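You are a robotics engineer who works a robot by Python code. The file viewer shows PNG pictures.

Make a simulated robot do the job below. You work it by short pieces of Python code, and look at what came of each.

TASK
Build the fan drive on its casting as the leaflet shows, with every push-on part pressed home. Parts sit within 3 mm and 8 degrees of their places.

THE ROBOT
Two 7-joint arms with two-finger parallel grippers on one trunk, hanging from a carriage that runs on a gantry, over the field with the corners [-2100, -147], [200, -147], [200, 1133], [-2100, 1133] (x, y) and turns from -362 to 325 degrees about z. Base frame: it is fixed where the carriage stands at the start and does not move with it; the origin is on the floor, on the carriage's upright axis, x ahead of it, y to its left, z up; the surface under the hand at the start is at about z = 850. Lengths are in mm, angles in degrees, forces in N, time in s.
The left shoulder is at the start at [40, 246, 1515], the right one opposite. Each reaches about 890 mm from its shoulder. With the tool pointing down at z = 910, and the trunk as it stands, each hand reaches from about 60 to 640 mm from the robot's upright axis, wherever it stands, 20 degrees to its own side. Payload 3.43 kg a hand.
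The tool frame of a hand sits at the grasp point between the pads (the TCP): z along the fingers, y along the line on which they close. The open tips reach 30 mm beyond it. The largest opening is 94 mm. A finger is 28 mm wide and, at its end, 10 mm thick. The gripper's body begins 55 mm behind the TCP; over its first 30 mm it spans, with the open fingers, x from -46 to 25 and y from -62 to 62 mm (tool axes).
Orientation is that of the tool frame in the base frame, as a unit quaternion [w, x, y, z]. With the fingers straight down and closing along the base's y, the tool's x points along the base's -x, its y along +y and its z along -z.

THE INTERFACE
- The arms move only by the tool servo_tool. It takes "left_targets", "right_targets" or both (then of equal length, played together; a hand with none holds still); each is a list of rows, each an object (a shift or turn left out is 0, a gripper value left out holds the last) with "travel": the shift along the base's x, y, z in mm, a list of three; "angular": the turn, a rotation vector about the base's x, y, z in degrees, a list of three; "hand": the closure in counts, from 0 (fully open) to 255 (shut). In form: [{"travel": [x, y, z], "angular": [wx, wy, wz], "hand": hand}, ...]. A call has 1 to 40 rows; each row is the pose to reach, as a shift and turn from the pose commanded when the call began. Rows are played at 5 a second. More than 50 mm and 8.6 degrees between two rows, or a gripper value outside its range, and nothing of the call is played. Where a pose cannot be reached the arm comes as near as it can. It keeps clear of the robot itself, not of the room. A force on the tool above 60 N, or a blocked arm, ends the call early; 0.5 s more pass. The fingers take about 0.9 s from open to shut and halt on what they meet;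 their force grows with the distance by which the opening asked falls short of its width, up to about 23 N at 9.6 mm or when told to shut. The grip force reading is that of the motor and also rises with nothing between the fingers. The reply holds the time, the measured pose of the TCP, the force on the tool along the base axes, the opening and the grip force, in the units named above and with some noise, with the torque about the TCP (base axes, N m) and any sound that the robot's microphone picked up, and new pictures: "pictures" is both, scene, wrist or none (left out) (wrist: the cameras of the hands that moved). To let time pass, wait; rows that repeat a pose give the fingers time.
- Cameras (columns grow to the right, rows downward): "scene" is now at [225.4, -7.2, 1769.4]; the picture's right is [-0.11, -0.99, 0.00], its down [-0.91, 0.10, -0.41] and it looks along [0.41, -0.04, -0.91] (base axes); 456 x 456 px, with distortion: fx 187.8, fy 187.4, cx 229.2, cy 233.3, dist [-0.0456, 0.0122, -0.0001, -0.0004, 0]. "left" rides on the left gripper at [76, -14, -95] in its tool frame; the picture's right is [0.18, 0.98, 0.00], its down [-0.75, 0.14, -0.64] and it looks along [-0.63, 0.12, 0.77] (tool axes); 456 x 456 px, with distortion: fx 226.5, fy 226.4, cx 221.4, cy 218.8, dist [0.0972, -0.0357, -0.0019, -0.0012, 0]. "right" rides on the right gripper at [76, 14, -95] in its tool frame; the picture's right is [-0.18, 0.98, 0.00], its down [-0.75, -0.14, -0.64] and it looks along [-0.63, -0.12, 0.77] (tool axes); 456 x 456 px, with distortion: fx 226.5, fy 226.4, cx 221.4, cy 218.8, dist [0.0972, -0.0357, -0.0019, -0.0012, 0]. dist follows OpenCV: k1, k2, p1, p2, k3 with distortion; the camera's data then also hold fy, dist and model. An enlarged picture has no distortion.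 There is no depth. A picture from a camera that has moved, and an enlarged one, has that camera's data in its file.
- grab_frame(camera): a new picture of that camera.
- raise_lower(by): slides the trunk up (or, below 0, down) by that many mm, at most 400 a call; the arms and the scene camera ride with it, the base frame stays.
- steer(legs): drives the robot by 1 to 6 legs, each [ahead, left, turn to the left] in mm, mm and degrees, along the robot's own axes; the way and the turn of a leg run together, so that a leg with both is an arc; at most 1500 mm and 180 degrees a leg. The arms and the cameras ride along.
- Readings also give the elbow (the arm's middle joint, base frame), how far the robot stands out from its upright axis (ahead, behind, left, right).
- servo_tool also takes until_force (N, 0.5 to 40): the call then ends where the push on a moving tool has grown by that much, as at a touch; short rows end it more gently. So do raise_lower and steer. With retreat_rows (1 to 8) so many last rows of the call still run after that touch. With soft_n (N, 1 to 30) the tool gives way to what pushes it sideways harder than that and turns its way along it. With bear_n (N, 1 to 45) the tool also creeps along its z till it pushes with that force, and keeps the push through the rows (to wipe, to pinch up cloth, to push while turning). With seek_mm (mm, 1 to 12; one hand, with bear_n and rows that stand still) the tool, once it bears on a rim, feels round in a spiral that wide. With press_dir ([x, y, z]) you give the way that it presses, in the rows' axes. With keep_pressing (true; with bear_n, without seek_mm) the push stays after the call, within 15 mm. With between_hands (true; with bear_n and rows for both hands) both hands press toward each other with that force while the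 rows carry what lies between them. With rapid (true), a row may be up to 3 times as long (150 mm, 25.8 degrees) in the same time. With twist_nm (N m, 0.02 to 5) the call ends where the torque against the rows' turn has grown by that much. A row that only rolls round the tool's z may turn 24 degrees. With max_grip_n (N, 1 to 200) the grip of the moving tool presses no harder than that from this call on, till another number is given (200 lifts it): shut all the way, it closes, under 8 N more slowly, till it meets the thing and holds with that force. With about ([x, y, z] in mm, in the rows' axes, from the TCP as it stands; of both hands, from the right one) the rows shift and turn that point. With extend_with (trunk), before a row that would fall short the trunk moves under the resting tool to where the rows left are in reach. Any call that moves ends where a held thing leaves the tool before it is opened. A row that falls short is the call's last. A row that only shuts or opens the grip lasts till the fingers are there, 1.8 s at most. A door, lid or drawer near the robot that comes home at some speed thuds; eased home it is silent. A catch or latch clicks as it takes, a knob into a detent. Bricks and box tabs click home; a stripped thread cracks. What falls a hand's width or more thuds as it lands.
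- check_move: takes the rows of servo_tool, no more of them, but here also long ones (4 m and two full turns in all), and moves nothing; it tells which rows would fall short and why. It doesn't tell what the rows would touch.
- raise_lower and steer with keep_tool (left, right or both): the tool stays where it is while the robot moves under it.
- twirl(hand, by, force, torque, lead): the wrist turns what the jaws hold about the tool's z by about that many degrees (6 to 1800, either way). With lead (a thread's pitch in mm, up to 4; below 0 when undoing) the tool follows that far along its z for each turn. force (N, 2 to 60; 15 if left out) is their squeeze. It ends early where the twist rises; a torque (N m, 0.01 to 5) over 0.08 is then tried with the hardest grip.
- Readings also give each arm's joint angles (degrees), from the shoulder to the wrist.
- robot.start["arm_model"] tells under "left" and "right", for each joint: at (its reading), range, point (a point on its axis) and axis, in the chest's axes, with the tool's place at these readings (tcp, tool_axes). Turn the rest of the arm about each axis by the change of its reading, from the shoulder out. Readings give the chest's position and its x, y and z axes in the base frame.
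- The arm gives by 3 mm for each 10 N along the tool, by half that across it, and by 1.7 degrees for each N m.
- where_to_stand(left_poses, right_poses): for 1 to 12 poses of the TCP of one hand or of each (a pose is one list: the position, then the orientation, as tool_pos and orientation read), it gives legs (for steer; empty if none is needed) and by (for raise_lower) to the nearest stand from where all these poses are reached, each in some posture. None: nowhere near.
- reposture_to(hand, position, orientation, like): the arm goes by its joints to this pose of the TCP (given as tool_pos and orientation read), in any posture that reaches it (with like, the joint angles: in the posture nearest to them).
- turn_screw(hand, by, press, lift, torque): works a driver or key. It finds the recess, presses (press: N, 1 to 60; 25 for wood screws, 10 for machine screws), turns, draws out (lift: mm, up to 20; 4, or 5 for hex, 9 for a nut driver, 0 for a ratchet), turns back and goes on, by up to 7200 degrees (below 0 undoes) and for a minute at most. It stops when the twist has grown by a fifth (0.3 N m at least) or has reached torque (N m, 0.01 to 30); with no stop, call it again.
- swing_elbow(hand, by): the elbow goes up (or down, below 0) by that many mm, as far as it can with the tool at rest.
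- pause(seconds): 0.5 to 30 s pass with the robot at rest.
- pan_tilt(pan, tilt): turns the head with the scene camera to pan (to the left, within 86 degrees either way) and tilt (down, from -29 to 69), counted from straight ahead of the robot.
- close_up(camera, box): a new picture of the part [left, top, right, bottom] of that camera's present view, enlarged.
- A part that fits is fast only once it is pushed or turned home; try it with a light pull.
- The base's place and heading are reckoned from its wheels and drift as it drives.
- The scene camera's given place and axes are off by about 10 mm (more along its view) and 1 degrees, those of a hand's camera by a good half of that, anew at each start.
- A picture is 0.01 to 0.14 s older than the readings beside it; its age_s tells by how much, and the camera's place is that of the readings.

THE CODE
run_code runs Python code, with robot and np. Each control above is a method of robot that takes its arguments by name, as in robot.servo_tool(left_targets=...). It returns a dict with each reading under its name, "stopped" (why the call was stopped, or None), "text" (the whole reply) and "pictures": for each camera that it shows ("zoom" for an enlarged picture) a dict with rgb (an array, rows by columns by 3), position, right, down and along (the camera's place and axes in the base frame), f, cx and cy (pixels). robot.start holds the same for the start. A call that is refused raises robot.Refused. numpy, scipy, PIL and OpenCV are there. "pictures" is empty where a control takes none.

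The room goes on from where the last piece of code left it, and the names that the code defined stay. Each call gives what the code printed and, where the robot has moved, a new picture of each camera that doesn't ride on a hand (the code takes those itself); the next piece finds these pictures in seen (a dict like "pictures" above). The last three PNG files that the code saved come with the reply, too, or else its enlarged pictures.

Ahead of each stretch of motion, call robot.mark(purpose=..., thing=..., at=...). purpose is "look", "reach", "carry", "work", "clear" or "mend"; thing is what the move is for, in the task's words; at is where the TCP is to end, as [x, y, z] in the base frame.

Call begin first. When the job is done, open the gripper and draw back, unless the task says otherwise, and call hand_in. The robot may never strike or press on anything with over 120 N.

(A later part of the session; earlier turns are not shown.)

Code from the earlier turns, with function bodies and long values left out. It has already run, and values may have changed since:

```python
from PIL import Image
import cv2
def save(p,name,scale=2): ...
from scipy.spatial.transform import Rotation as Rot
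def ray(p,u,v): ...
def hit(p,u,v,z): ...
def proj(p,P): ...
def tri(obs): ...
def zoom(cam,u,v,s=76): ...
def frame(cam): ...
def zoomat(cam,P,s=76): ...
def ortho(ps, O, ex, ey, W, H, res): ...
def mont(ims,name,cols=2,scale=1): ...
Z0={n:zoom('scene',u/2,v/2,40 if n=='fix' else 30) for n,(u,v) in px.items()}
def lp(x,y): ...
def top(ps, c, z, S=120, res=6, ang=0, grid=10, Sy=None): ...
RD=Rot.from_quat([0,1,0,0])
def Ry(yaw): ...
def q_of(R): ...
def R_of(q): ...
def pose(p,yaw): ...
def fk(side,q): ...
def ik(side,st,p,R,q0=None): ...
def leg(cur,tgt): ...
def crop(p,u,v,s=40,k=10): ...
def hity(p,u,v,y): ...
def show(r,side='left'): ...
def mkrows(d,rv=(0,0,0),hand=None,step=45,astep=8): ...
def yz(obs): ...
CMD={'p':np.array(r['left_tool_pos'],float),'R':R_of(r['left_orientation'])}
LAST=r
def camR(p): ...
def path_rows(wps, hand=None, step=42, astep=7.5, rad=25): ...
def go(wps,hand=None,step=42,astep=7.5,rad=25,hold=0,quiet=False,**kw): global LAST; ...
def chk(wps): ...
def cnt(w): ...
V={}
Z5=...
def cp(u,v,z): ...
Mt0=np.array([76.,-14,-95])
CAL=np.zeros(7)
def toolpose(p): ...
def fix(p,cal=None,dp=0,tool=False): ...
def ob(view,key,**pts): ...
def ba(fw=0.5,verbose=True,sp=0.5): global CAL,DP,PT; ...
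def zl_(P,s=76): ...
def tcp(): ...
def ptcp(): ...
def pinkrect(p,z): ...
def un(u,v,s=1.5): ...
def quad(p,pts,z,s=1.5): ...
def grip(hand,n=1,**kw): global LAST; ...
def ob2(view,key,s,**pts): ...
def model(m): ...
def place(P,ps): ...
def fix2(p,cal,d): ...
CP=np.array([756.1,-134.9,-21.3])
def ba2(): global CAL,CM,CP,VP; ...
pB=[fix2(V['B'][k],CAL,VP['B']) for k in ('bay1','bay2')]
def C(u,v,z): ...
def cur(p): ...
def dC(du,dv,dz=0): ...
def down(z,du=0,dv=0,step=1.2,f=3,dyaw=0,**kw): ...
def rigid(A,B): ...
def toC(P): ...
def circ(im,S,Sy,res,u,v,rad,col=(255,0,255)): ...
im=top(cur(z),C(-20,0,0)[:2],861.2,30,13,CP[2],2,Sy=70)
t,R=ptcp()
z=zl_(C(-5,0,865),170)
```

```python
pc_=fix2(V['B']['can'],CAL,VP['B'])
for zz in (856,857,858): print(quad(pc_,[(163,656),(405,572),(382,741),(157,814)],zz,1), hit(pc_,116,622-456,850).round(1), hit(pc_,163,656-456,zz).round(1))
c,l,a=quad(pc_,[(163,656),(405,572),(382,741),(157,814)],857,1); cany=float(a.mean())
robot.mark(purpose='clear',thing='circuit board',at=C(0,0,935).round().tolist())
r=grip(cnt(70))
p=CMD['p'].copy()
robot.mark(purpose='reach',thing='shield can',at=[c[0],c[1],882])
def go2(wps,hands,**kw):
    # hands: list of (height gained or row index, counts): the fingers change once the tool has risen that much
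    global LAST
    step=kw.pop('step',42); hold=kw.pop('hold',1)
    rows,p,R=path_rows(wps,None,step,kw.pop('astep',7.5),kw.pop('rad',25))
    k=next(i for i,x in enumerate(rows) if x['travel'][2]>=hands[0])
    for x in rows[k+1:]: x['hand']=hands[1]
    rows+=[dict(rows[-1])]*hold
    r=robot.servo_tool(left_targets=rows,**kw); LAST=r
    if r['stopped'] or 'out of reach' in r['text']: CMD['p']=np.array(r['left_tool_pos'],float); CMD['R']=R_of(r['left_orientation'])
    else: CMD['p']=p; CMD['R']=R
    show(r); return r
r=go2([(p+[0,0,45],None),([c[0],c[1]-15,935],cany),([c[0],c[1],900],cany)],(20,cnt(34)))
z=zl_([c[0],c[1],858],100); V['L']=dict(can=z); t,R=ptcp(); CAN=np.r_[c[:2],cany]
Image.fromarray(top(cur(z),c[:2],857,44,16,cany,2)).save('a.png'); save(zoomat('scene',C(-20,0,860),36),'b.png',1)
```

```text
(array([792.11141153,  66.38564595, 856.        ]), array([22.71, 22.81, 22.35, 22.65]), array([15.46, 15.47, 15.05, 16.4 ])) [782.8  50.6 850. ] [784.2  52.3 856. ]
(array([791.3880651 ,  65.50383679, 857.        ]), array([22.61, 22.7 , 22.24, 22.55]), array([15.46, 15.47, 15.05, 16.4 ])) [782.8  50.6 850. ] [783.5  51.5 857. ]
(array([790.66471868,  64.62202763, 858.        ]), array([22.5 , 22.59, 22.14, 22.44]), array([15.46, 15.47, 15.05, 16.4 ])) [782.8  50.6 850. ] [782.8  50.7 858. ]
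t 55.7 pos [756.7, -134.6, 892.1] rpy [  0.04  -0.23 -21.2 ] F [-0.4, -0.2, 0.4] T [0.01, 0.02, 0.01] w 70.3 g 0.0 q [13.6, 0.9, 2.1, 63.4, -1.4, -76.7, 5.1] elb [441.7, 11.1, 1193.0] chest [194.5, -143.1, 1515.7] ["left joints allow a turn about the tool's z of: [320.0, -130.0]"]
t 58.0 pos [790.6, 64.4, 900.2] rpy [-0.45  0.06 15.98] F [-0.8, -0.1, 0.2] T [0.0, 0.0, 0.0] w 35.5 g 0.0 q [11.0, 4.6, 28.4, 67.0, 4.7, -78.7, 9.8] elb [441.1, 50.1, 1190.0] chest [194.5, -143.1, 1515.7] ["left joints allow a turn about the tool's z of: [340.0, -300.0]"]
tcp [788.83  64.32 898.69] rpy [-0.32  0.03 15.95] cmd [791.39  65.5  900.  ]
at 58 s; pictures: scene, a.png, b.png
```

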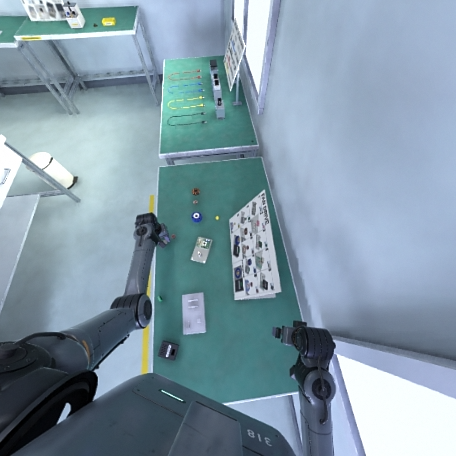

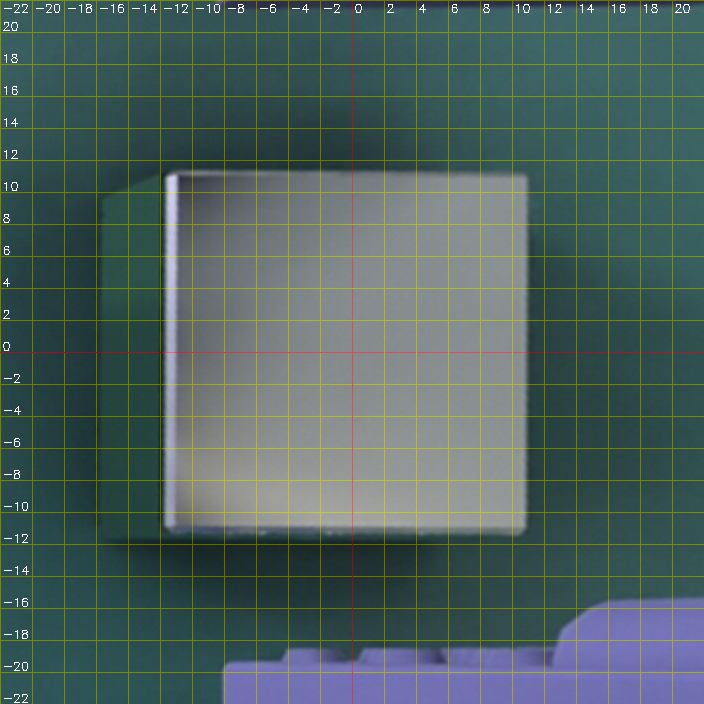

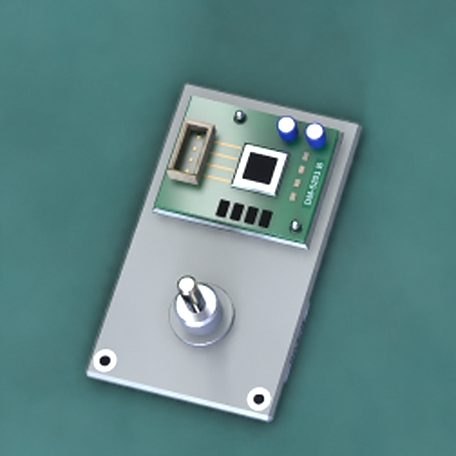

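```python
p=CMD['p']+[-0.6,0,0]
r=go([([p[0],p[1],883.3],cany-0.4)],step=10,hold=1)
r=grip(255,max_grip_n=200)
t,R=ptcp(); z0=zl_(t+[0,0,-28],100); V['L']['held']=z0; zg=0.6*r['left_tool_pos'][2]+0.2*t[2]+0.2*883.3
if 18<r['left_width']<24:
    robot.mark(purpose='carry',thing='shield can',at=C(0,-6,896).round().tolist())
    r=go([(CMD['p']+[0,0,50],None),(C(0,-6,940),CP[2]),(C(0,-6,912),CP[2])],step=35,hold=1)
    t,R=ptcp(); z=zl_(C(-3,0,870),170); V['M']=dict(bay=z,can=zl_(t+[0,0,-28],100))
    mont([top(fix(zz,tool=True),[0,0],zg-858,36,14,0,2) for zz in (z0,V['M']['can'])],'a.png')
    Image.fromarray(top(cur(z),CP[:2],862.8,70,13,CP[2],2,Sy=70)).save('b.png')
```

```text
t 59.0 pos [791.2, 65.5, 883.5] rpy [-0.33  0.16 15.4 ] F [-0.2, -0.2, -0.1] T [0.03, -0.02, 0.0] w 35.5 g 0.0 q [11.9, 5.0, 28.6, 63.2, 4.3, -75.9, 9.6] elb [449.3, 52.4, 1190.1] chest [194.6, -143.1, 1515.7] ["left joints allow a turn about the tool's z of: [340.0, -300.0]"]
   cmd [790.79  65.5  883.3 ] stopped None
t 59.9 pos [791.1, 65.5, 883.4] rpy [-0.33  0.16 15.4 ] F [0.0, 0.2, -0.5] T [0.0, 0.02, -0.01] w 21.6 g 23.1 q [11.9, 5.0, 28.6, 63.2, 4.3, -75.9, 9.6] elb [449.3, 52.4, 1190.1] chest [194.5, -143.1, 1515.7] ["left joints allow a turn about the tool's z of: [340.0, -300.0]"]
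tcp [790.72  65.56 883.05] rpy [-0.28  0.14 15.47] cmd [790.79  65.5  883.3 ]
t 62.4 pos [755.2, -143.1, 912.1] rpy [ -0.32  -0.17 -20.73] F [-0.8, -0.1, 0.5] T [0.01, 0.03, -0.02] w 21.6 g 23.0 q [13.0, 0.2, 1.9, 67.5, -0.9, -80.3, 5.4] elb [438.3, 10.3, 1189.9] chest [194.6, -143.1, 1515.7] ["left joints allow a turn about the tool's z of: [320.0, -130.0]"]
   cmd [ 753.95 -140.98  912.  ] stopped None
tcp [ 754.31 -143.26  911.73] rpy [ -0.41  -0.02 -20.8 ] cmd [ 753.95 -140.98  912.  ]
at 62 s; pictures: scene, a.png, b.png
```

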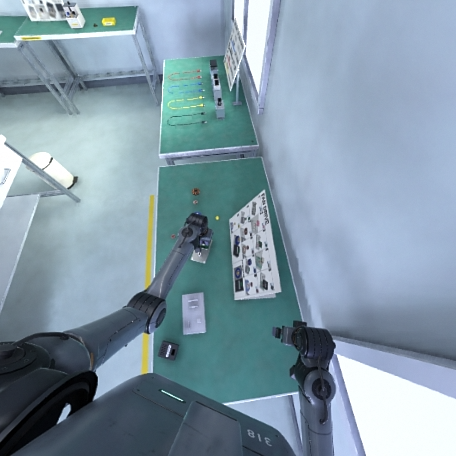

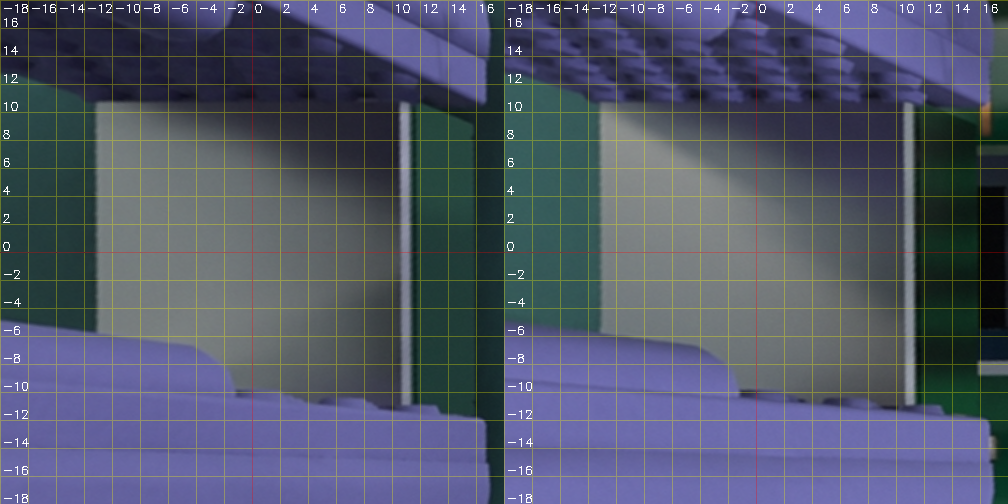

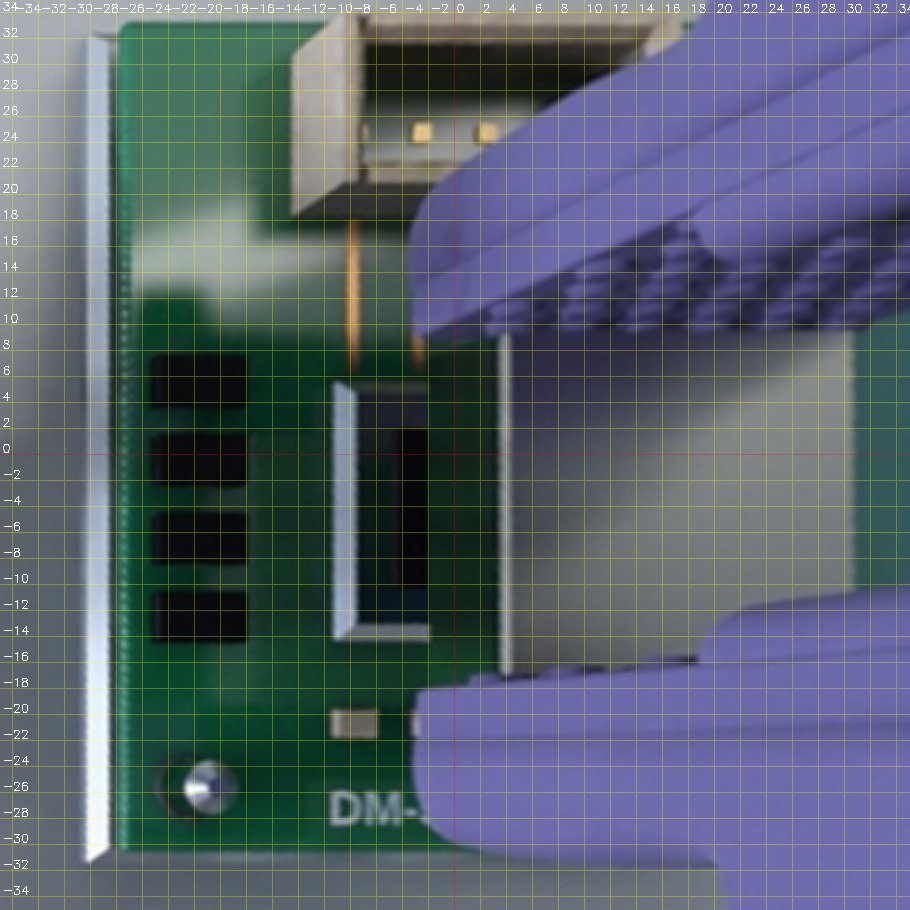

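```python
def heldC(p,off):
    q=cur(p); R=toolpose(p)[1]; t=q['position']-R@(Mt0+CAL[:3]); yaw=(Rot.from_matrix(R)*RD.inv()).as_euler('xyz',degrees=True)[2]
    x=toC(t+R@np.array(off,float)); print('held at',x.round(2),'yaw rel',round(yaw-CP[2],2)); return x
def nudge(du,dv,z,dyaw=0,step=6):
    p=CMD['p']+dC(du,dv); R=Rot.from_euler('z',dyaw,degrees=True)*CMD['R']
    return go([([p[0],p[1],(p[2]+z)/2],R),([p[0],p[1],z],R)],step=step,rad=2,hold=1)
r=nudge(-1.2,2.5,901.5,-0.3)
t,R=ptcp(); z=zl_(C(-8,-3,868),140); heldC(z,[0,0,33.3])
Image.fromarray(top(cur(z),C(-10,0,0)[:2],862.8,44,15,CP[2],2,Sy=66)).save('b.png')
```

```text
t 63.3 pos [753.8, -139.4, 901.5] rpy [ -0.32  -0.17 -20.73] F [-0.4, 0.0, 0.3] T [0.0, 0.01, -0.01] w 21.6 g 23.2 q [13.1, 0.3, 2.2, 65.8, -1.0, -78.7, 5.2] elb [437.1, 7.2, 1192.6] chest [194.5, -143.1, 1515.7] ["left joints allow a turn about the tool's z of: [320.0, -120.0]"]
   cmd [ 753.73 -138.22  901.5 ] stopped None
tcp [ 752.79 -137.9   901.37] rpy [ -0.36  -0.11 -20.79] cmd [ 753.73 -138.22  901.5 ]
held at [ -1.11  -4.09 868.13] yaw rel 0.33
at 63 s; pictures: scene, b.png
```

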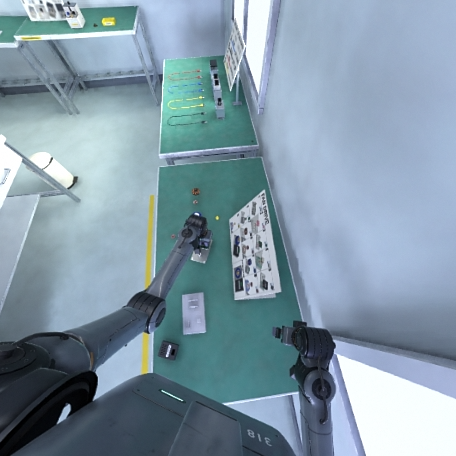

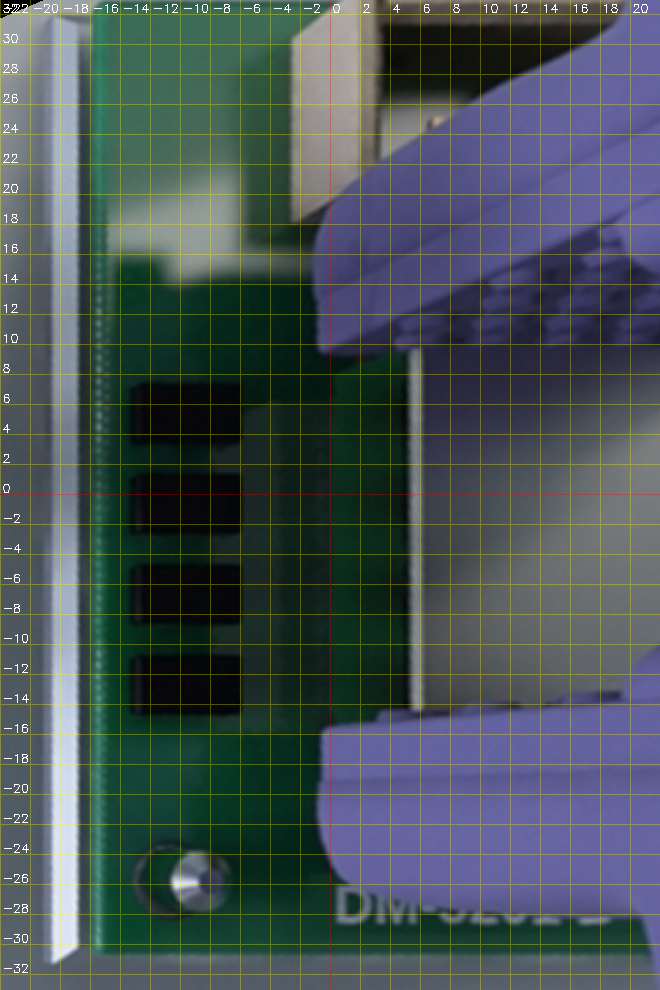

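```python
r=down(895,0.4,-0.5,f=3,step=1)
t,R=ptcp(); z=zl_(C(-8,-3,868),140); heldC(z,[0,0,33.3])
Image.fromarray(top(cur(z),C(-10,0,0)[:2],862.8,44,15,CP[2],2,Sy=66)).save('b.png')
```

```text
t 65.5 pos [753.7, -139.5, 898.6] rpy [ -0.34  -0.06 -20.73] F [-0.3, 0.1, 0.5] T [0.03, 0.04, 0.03] w 21.6 g 23.4 q [13.4, 0.4, 2.2, 64.6, -1.0, -78.0, 5.2] elb [440.3, 10.8, 1192.2] chest [194.6, -143.1, 1515.6] ["left joints allow a turn about the tool's z of: [320.0, -120.0]", 'heard: snap', "stopped in row 9 (left hand): the force on the tool changed by as much as was asked; the commanded pose now lies on the row's line, as far along as the tool got"]
   cmd [ 753.7 -139.5  898.6] stopped stopped in row 9 (left hand): the force on the tool changed by as much as was asked; the commanded pose now lies on the row's line, as far along as the tool got
tcp [ 752.14 -140.81  898.08] rpy [ -0.46   0.01 -20.81] cmd [ 753.93 -138.83  898.34]
held at [ -0.93  -4.89 865.04] yaw rel 0.31
at 66 s; pictures: scene, b.png
```

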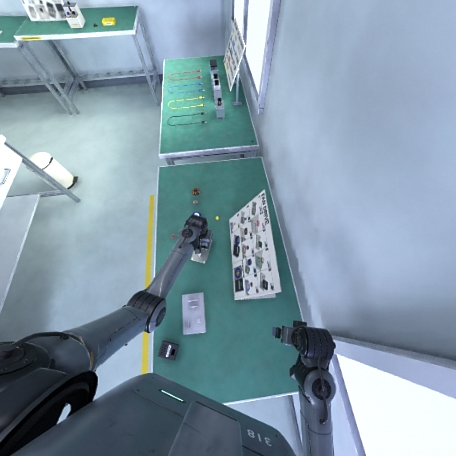

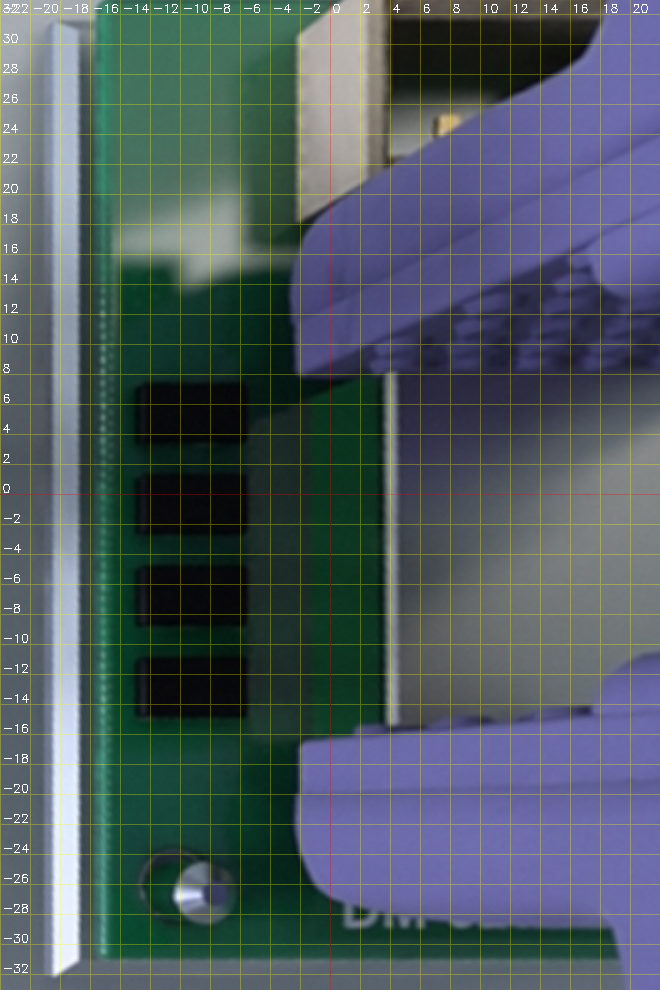

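```python
robot.mark(purpose='work',thing='shield can',at=C(0,-6,896).round().tolist())
def press(z,step=1.5,hold=2):
    r=go([([CMD['p'][0],CMD['p'][1],z],None)],step=step,hold=hold); ptcp(); return r
r=press(890)
z=zl_(C(-8,-3,868),140); heldC(z,[0,0,33.3]); t,R=tcp()
Image.fromarray(top(cur(z),C(-10,0,0)[:2],862.8,44,15,CP[2],2,Sy=66)).save('b.png')
Image.fromarray(top(fix(zl_(t+[0,0,-28],100),tool=True),[0,0],zg-858,36,14,0,2)).save('a.png')
```

```text
t 67.4 pos [754.9, -140.0, 895.2] rpy [ -0.34  -0.06 -20.73] F [-4.0, 0.5, 18.4] T [0.04, 0.12, -0.03] w 21.7 g 23.0 q [13.8, 0.3, 2.2, 63.9, -1.0, -77.6, 5.2] elb [442.0, 7.1, 1194.0] chest [194.8, -142.9, 1515.7] ["left joints allow a turn about the tool's z of: [320.0, -120.0]"]
   cmd [ 753.93 -138.83  890.  ] stopped None
tcp [ 752.89 -140.14  896.54] rpy [ -0.42   0.12 -20.77] cmd [ 753.93 -138.83  890.  ]
held at [ -0.48  -4.74 862.57] yaw rel 0.34
at 67 s; pictures: scene, b.png, a.png
```

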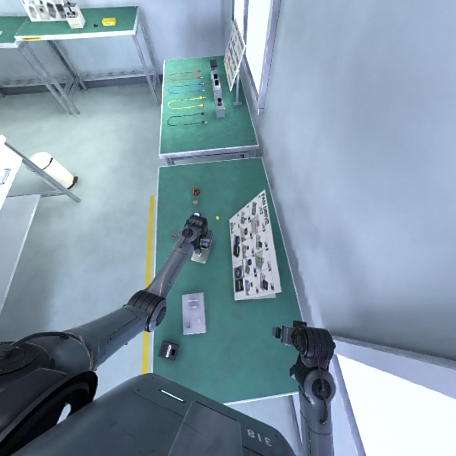

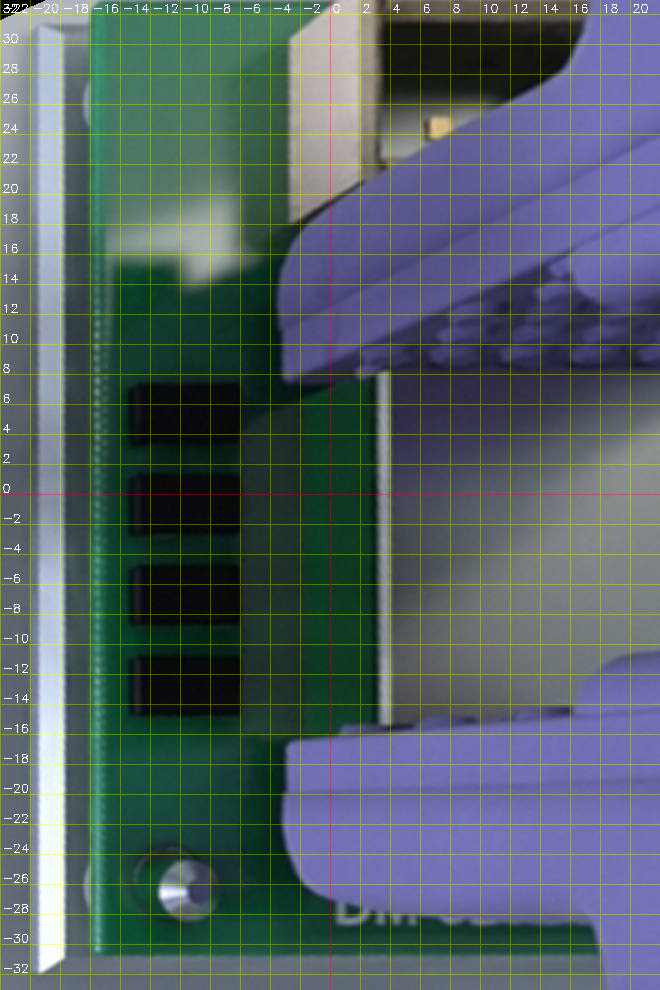

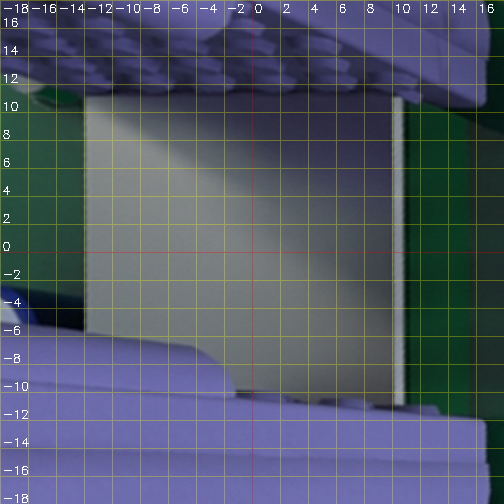

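```python
za=fix(z,tool=True)
r=press(898.6,step=3,hold=1)
z=zl_(C(-8,-3,868),140)
mont([top(q,[16,-4],32.5,36,13,0,2,Sy=60) for q in (za,fix(z,tool=True))],'a.png')
```

```text
t 68.6 pos [754.8, -139.6, 896.6] rpy [ -0.32  -0.17 -20.73] F [-0.4, -0.2, 0.0] T [0.0, 0.02, 0.0] w 21.9 g 22.7 q [13.4, 0.4, 2.3, 64.7, -1.0, -78.0, 5.2] elb [441.7, 11.2, 1194.2] chest [194.5, -143.1, 1515.6] ["left joints allow a turn about the tool's z of: [320.0, -120.0]"]
   cmd [ 753.93 -138.83  898.6 ] stopped None
tcp [ 753.85 -139.16  896.69] rpy [ -0.44   0.01 -20.79] cmd [ 753.93 -138.83  898.6 ]
at 69 s; pictures: scene, a.png
```

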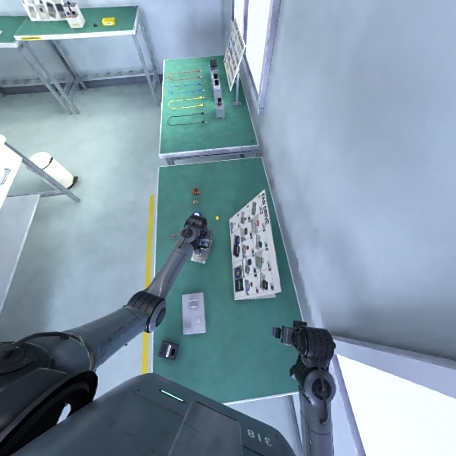

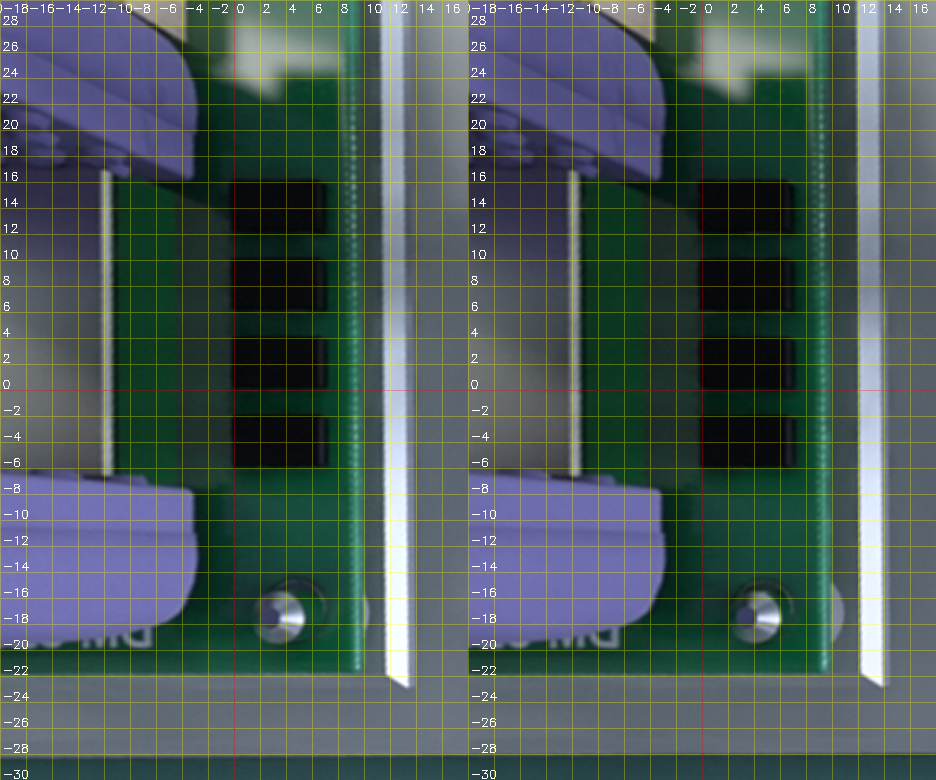

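```python
r=press(895,step=4,hold=0)
robot.mark(purpose='clear',thing='shield can',at=C(0,-6,940).round().tolist())
r=grip(cnt(24.9))
pD=fix2(V['D']['full'],CAL,np.r_[296.8,-42.7,905.1,0,0,0])
for zz in (866,868,870): print([hit(pD,*un(u,v,2),zz).round(1) for u,v in [(560,66),(601,317)]])
print(tri([(Z0['cover'],366,166),(Z5['cover'],352,609-456)]),tri([(Z0['cover'],320,364),(Z5['cover'],299,801-456)]))
p=CMD['p'].copy()
W=[(p+[0,0,55],None),([330,35,950],-104),([293,47,915],-109.6)]
chk(W+[([293,47,888],None)])
if r['left_width']>23.2:
    robot.mark(purpose='reach',thing='cover',at=[293,47,888])
    r=go2(W,(25,cnt(70)))
    t,R=ptcp(); z=zl_([293,47,868],170); V['N']=dict(cover=z)
    Image.fromarray(top(cur(z),[293,47],868,100,9,-109.6,5,Sy=80)).save('a.png')
    mont([zoomat('scene',C(-20,0,860),36),zoomat('scene',[512,83,865],20)],'b.png')
```

```text
t 69.0 pos [754.5, -138.1, 896.1] rpy [ -0.34  -0.06 -20.73] F [-2.0, 0.4, 5.0] T [0.02, 0.11, 0.01] w 21.9 g 22.8 q [13.5, 0.4, 2.2, 64.2, -1.0, -77.7, 5.2] elb [441.9, 9.2, 1193.7] chest [194.5, -143.1, 1515.7] ["left joints allow a turn about the tool's z of: [320.0, -120.0]"]
   cmd [ 753.93 -138.83  895.  ] stopped None
tcp [ 752.83 -138.29  896.03] rpy [ -0.37   0.06 -20.69] cmd [ 753.93 -138.83  895.  ]
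t 70.1 pos [754.5, -138.1, 896.2] rpy [ -0.32  -0.17 -20.73] F [-0.5, 0.9, 0.6] T [-0.01, 0.02, 0.02] w 24.7 g 0.1 q [13.5, 0.4, 2.2, 64.3, -1.0, -77.7, 5.2] elb [441.9, 9.2, 1193.7] chest [194.5, -143.1, 1515.7] ["left joints allow a turn about the tool's z of: [320.0, -120.0]"]
[array([254.2,  22.7, 866. ]), array([309.9,   3.5, 866. ])]
[array([253.9,  22.5, 868. ]), array([308.7,   3.5, 868. ])]
[array([253.6,  22.2, 870. ]), array([307.5,   3.6, 870. ])]
(array([311.46405887,   2.28177924, 870.75706889]), [0.78, 0.78]) (array([257.2222062 ,  21.56381563, 868.12685274]), [0.68, 0.68])
every row is in reach
t 73.5 pos [293.6, 47.3, 914.9] rpy [  -0.35    0.11 -108.96] F [-0.6, -1.4, 0.2] T [-0.02, -0.02, 0.0] w 69.9 g 0.1 q [-48.2, 43.1, -43.2, 117.7, 18.5, -56.2, -39.9] elb [280.5, 331.1, 1322.5] chest [194.5, -143.2, 1515.9] ["left joints allow a turn about the tool's z of: [220.0, -250.0]"]
tcp [291.58  48.42 913.34] rpy [  -0.11    0.17 -109.03] cmd [293.  47. 915.]
at 74 s; pictures: scene, a.png, b.png
```

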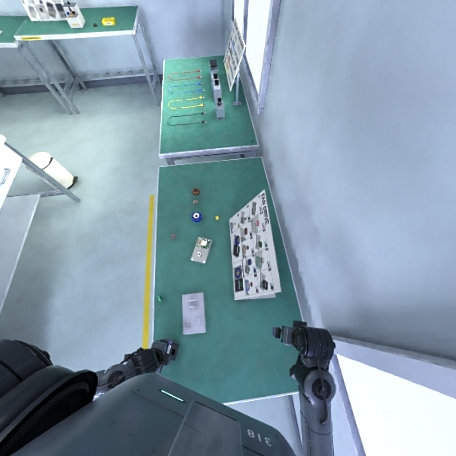

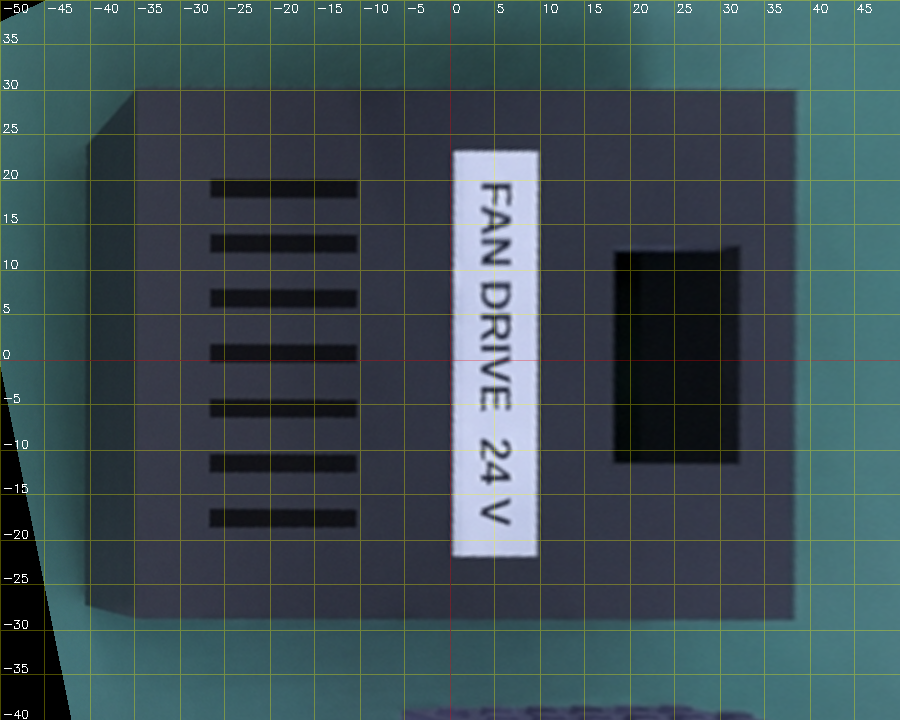

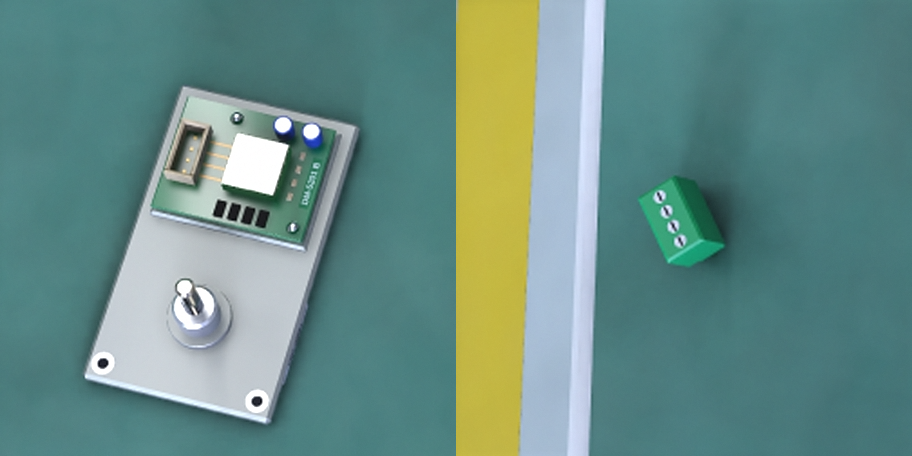

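```python
p=CMD['p']+Rot.from_euler('z',-109.6,degrees=True).apply([0.7,0.4,0])
r=go([([p[0],p[1],888],-109.9)],step=14,hold=1)
r=grip(255)
t,R=ptcp(); z0=zl_(t+[0,0,-22],210); V['N']['held']=z0; zg=0.5*r['left_tool_pos'][2]+0.2*t[2]+0.3*888; print(zg)
Image.fromarray(top(fix(z0,tool=True),[0,0],zg-869.6,96,10,0,2,Sy=70)).save('a.png')
W=[(CMD['p']+[0,0,45],None),(CMD['p']+[150,-45,67],-45),(C(-5,0,952),CP[2]+90),(C(0,0,925),CP[2]+90)]
chk(W); print(len(path_rows(W)[0]))
```

```text
t 74.5 pos [293.3, 45.4, 887.0] rpy [  -0.35    0.11 -109.38] F [-0.8, 0.1, 0.1] T [-0.03, -0.01, 0.0] w 69.9 g 0.0 q [-45.8, 40.3, -43.0, 112.1, 15.3, -54.0, -39.0] elb [275.5, 319.4, 1310.9] chest [194.5, -143.1, 1515.9] ["left joints allow a turn about the tool's z of: [220.0, -140.0]"]
   cmd [293.14  46.21 888.  ] stopped None
t 75.6 pos [293.3, 45.3, 886.9] rpy [  -0.35    0.11 -109.38] F [0.1, -0.4, 0.3] T [0.0, 0.01, 0.02] w 57.0 g 22.8 q [-45.8, 40.3, -43.0, 112.1, 15.3, -54.0, -38.9] elb [275.5, 319.4, 1310.9] chest [194.5, -143.1, 1515.8] ["left joints allow a turn about the tool's z of: [220.0, -140.0]"]
tcp [292.91  47.34 886.46] rpy [  -0.37    0.12 -109.36] cmd [293.14  46.21 888.  ]
887.1412486669275
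every row is in reach
26
at 76 s; pictures: scene, a.png
```

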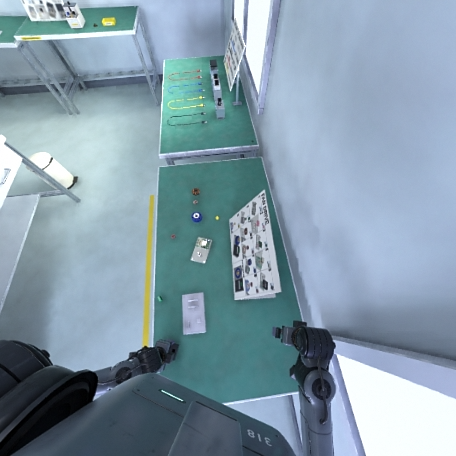

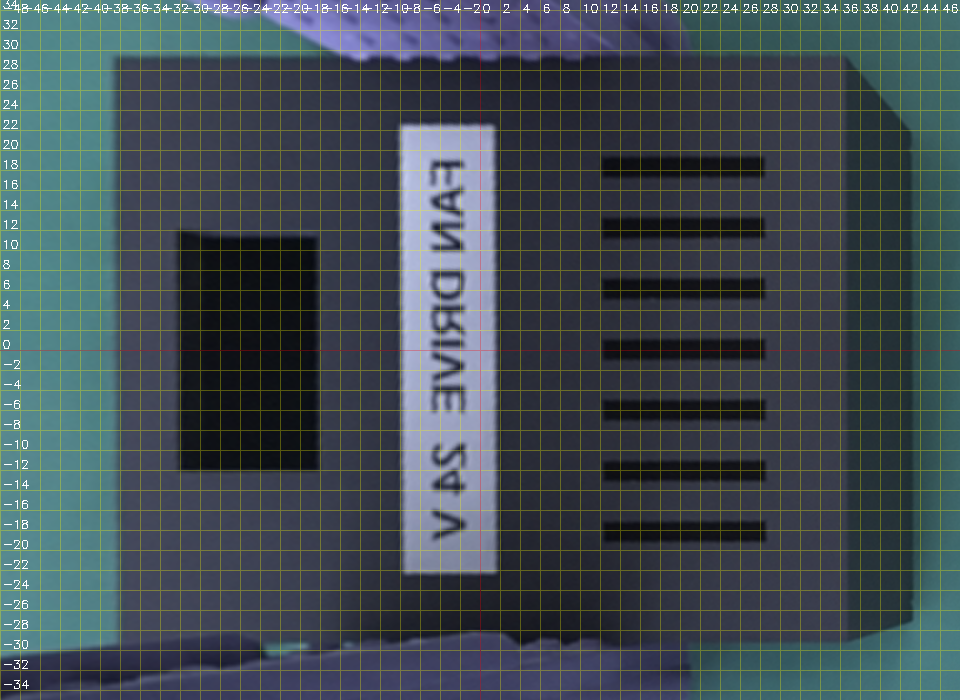

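```python
robot.mark(purpose='carry',thing='cover',at=C(0,0,893).round().tolist())
W=[(CMD['p']+[0,0,45],None),(CMD['p']+[150,-45,67],-45),(C(-5,0,952),CP[2]+90),(C(0,0.5,922),CP[2]+90)]
r=go(W,hold=1)
t,R=ptcp(); z=zl_(C(0,-20,868),200); V['O']=dict(bay=z,full=frame('left'),shaft=zl_(C(-63,0,880),120),h2=zl_(C(-90,-32,856),60)); heldC(z,[0.5,0,37])
Image.fromarray(top(cur(z),C(0,-20,0)[:2],862.8,76,13,CP[2],2,Sy=50)).save('b.png')
mont([V['O'][k] for k in ('full','bay','shaft','h2')],'a.png')
Image.fromarray(top(fix(zl_(t+[0,0,-22],210),tool=True),[0,0],zg-869.6,96,10,0,2,Sy=70)).save('c.png')
```

```text
t 81.5 pos [756.5, -134.5, 920.3] rpy [-0.35  0.1  69.54] F [0.0, 0.4, 0.0] T [0.01, 0.0, 0.03] w 57.0 g 22.5 q [14.4, -4.7, 3.4, 67.6, 31.2, -79.8, 63.8] elb [432.8, -16.9, 1194.0] chest [194.6, -143.1, 1515.9] ["left joints allow a turn about the tool's z of: [360.0, -70.0]"]
   cmd [ 756.29 -134.92  922.  ] stopped None
tcp [ 755.87 -136.14  920.79] rpy [-0.44  0.31 69.53] cmd [ 756.29 -134.92  922.  ]
held at [  0.31  -0.23 883.55] yaw rel 90.64
at 82 s; pictures: scene, b.png, a.png, c.png
```

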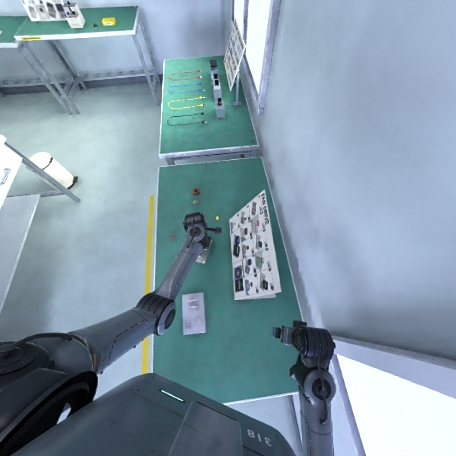

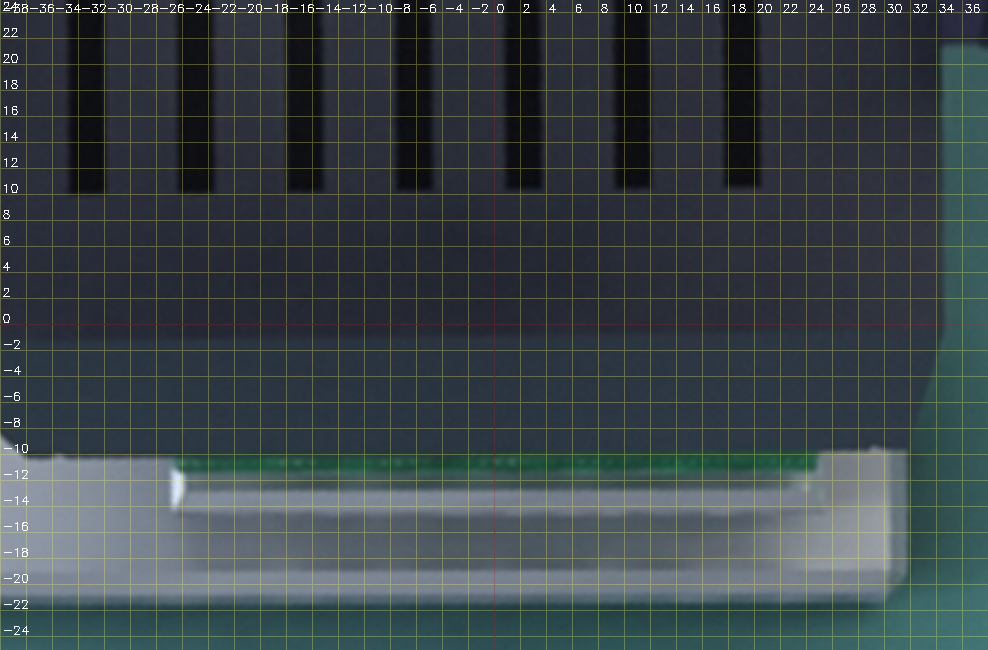

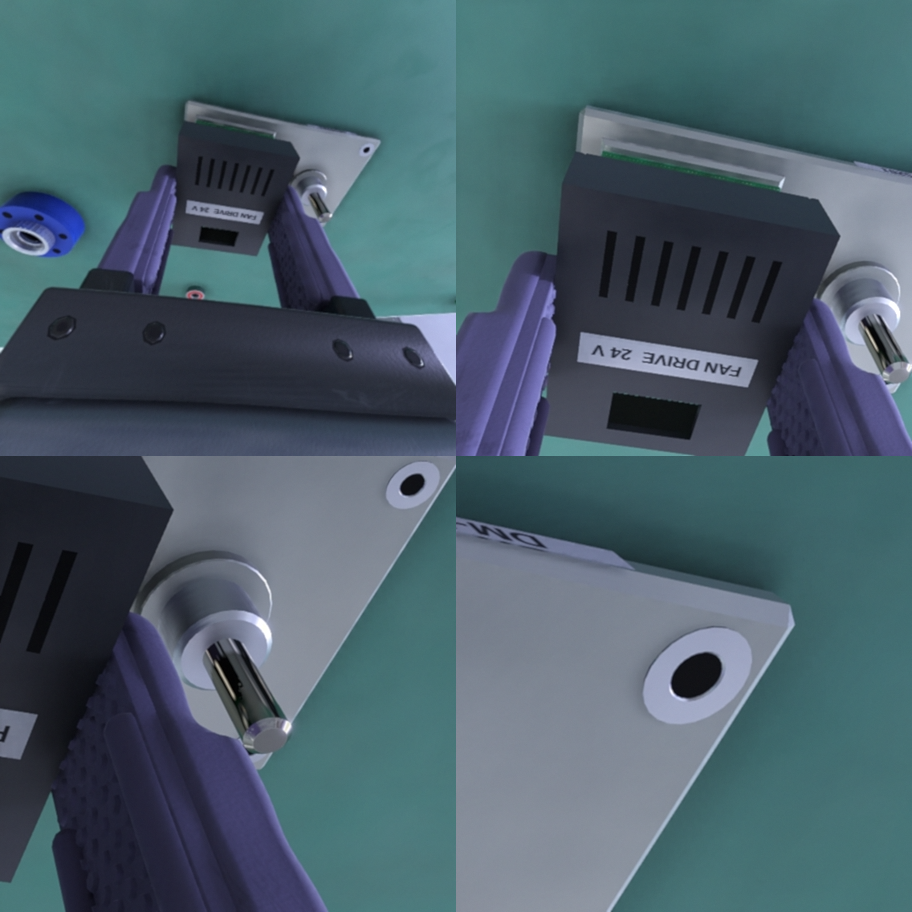

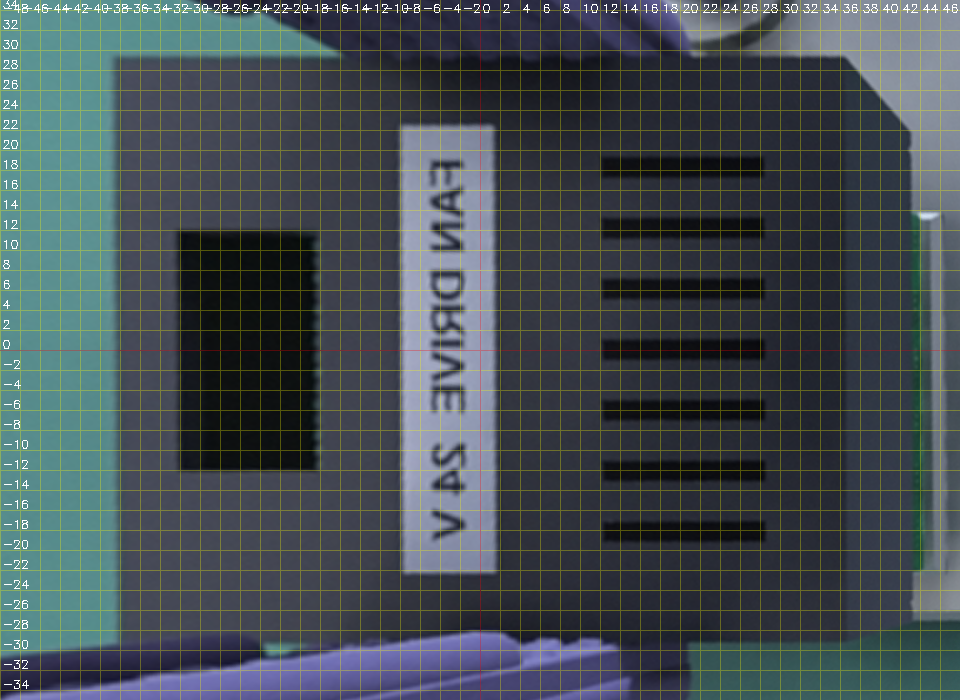

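```python
print('shaft',toC(hit(cur(V['O']['shaft']),265,738-456,897.5)).round(2),'h2',toC(hit(cur(V['O']['h2']),697-456,676-456,856)).round(2))
zs_=[zl_(C(u,-32,858),76) for u in (-18,18)]
a=top([cur(q) for q in zs_],C(0,-32,0)[:2],858.8,76,16,CP[2],2,Sy=20)
b=top(pB,C(0,-32,0)[:2],858.8,76,16,CP[2],2,Sy=20); c_=top(pB,C(0,32,0)[:2],858.8,76,16,CP[2],2,Sy=20)
mont([a,b,c_],'a.png',1)
```

```text
shaft [-62.21  -0.18 897.5 ] h2 [-90.01 -31.82 856.  ]
at 82 s; pictures: a.png
```

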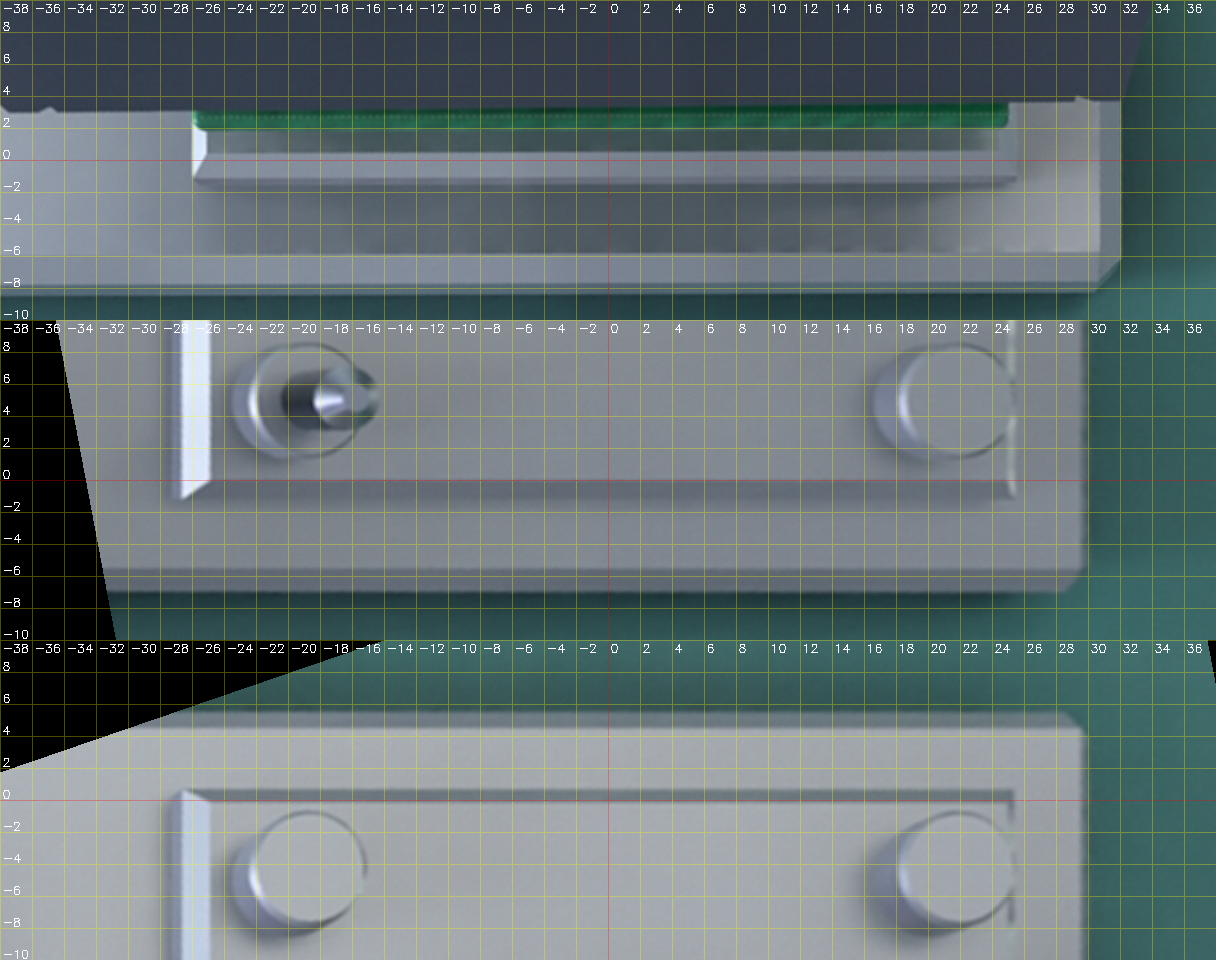

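```python
r=nudge(-0.65,0.7,903,-0.55,step=8)
t,R=ptcp(); z=zl_(C(0,-30,862),200); heldC(z,[0.5,0,37])
zs_=[zl_(C(u,-34,858),100) for u in (-22,22)]
a=top([cur(q) for q in zs_],C(0,-32,0)[:2],856,76,16,CP[2],2,Sy=20)
b=top(pB,C(0,-32,0)[:2],856,76,16,CP[2],2,Sy=20)
c_=top([cur(q) for q in zs_],C(0,-32,0)[:2],heldC(z,[0.5,0,37])[2],76,16,CP[2],2,Sy=20)
mont([a,b,c_],'a.png',1)
```

```text
t 82.7 pos [755.9, -135.6, 902.0] rpy [-0.28  0.19 68.97] F [-0.7, -0.1, -0.4] T [-0.05, -0.02, -0.01] w 57.0 g 22.8 q [15.4, -5.6, 5.7, 63.3, 29.1, -76.1, 63.6] elb [434.4, -24.6, 1195.6] chest [194.6, -143.1, 1515.8] ["left joints allow a turn about the tool's z of: [360.0, -60.0]"]
   cmd [ 755.94 -134.03  903.  ] stopped None
tcp [ 755.57 -133.89  901.82] rpy [-0.34  0.23 68.99] cmd [ 755.94 -134.03  903.  ]
held at [ -0.3    0.04 864.91] yaw rel 90.11
held at [ -0.3    0.04 864.91] yaw rel 90.11
at 83 s; pictures: scene, a.png
```

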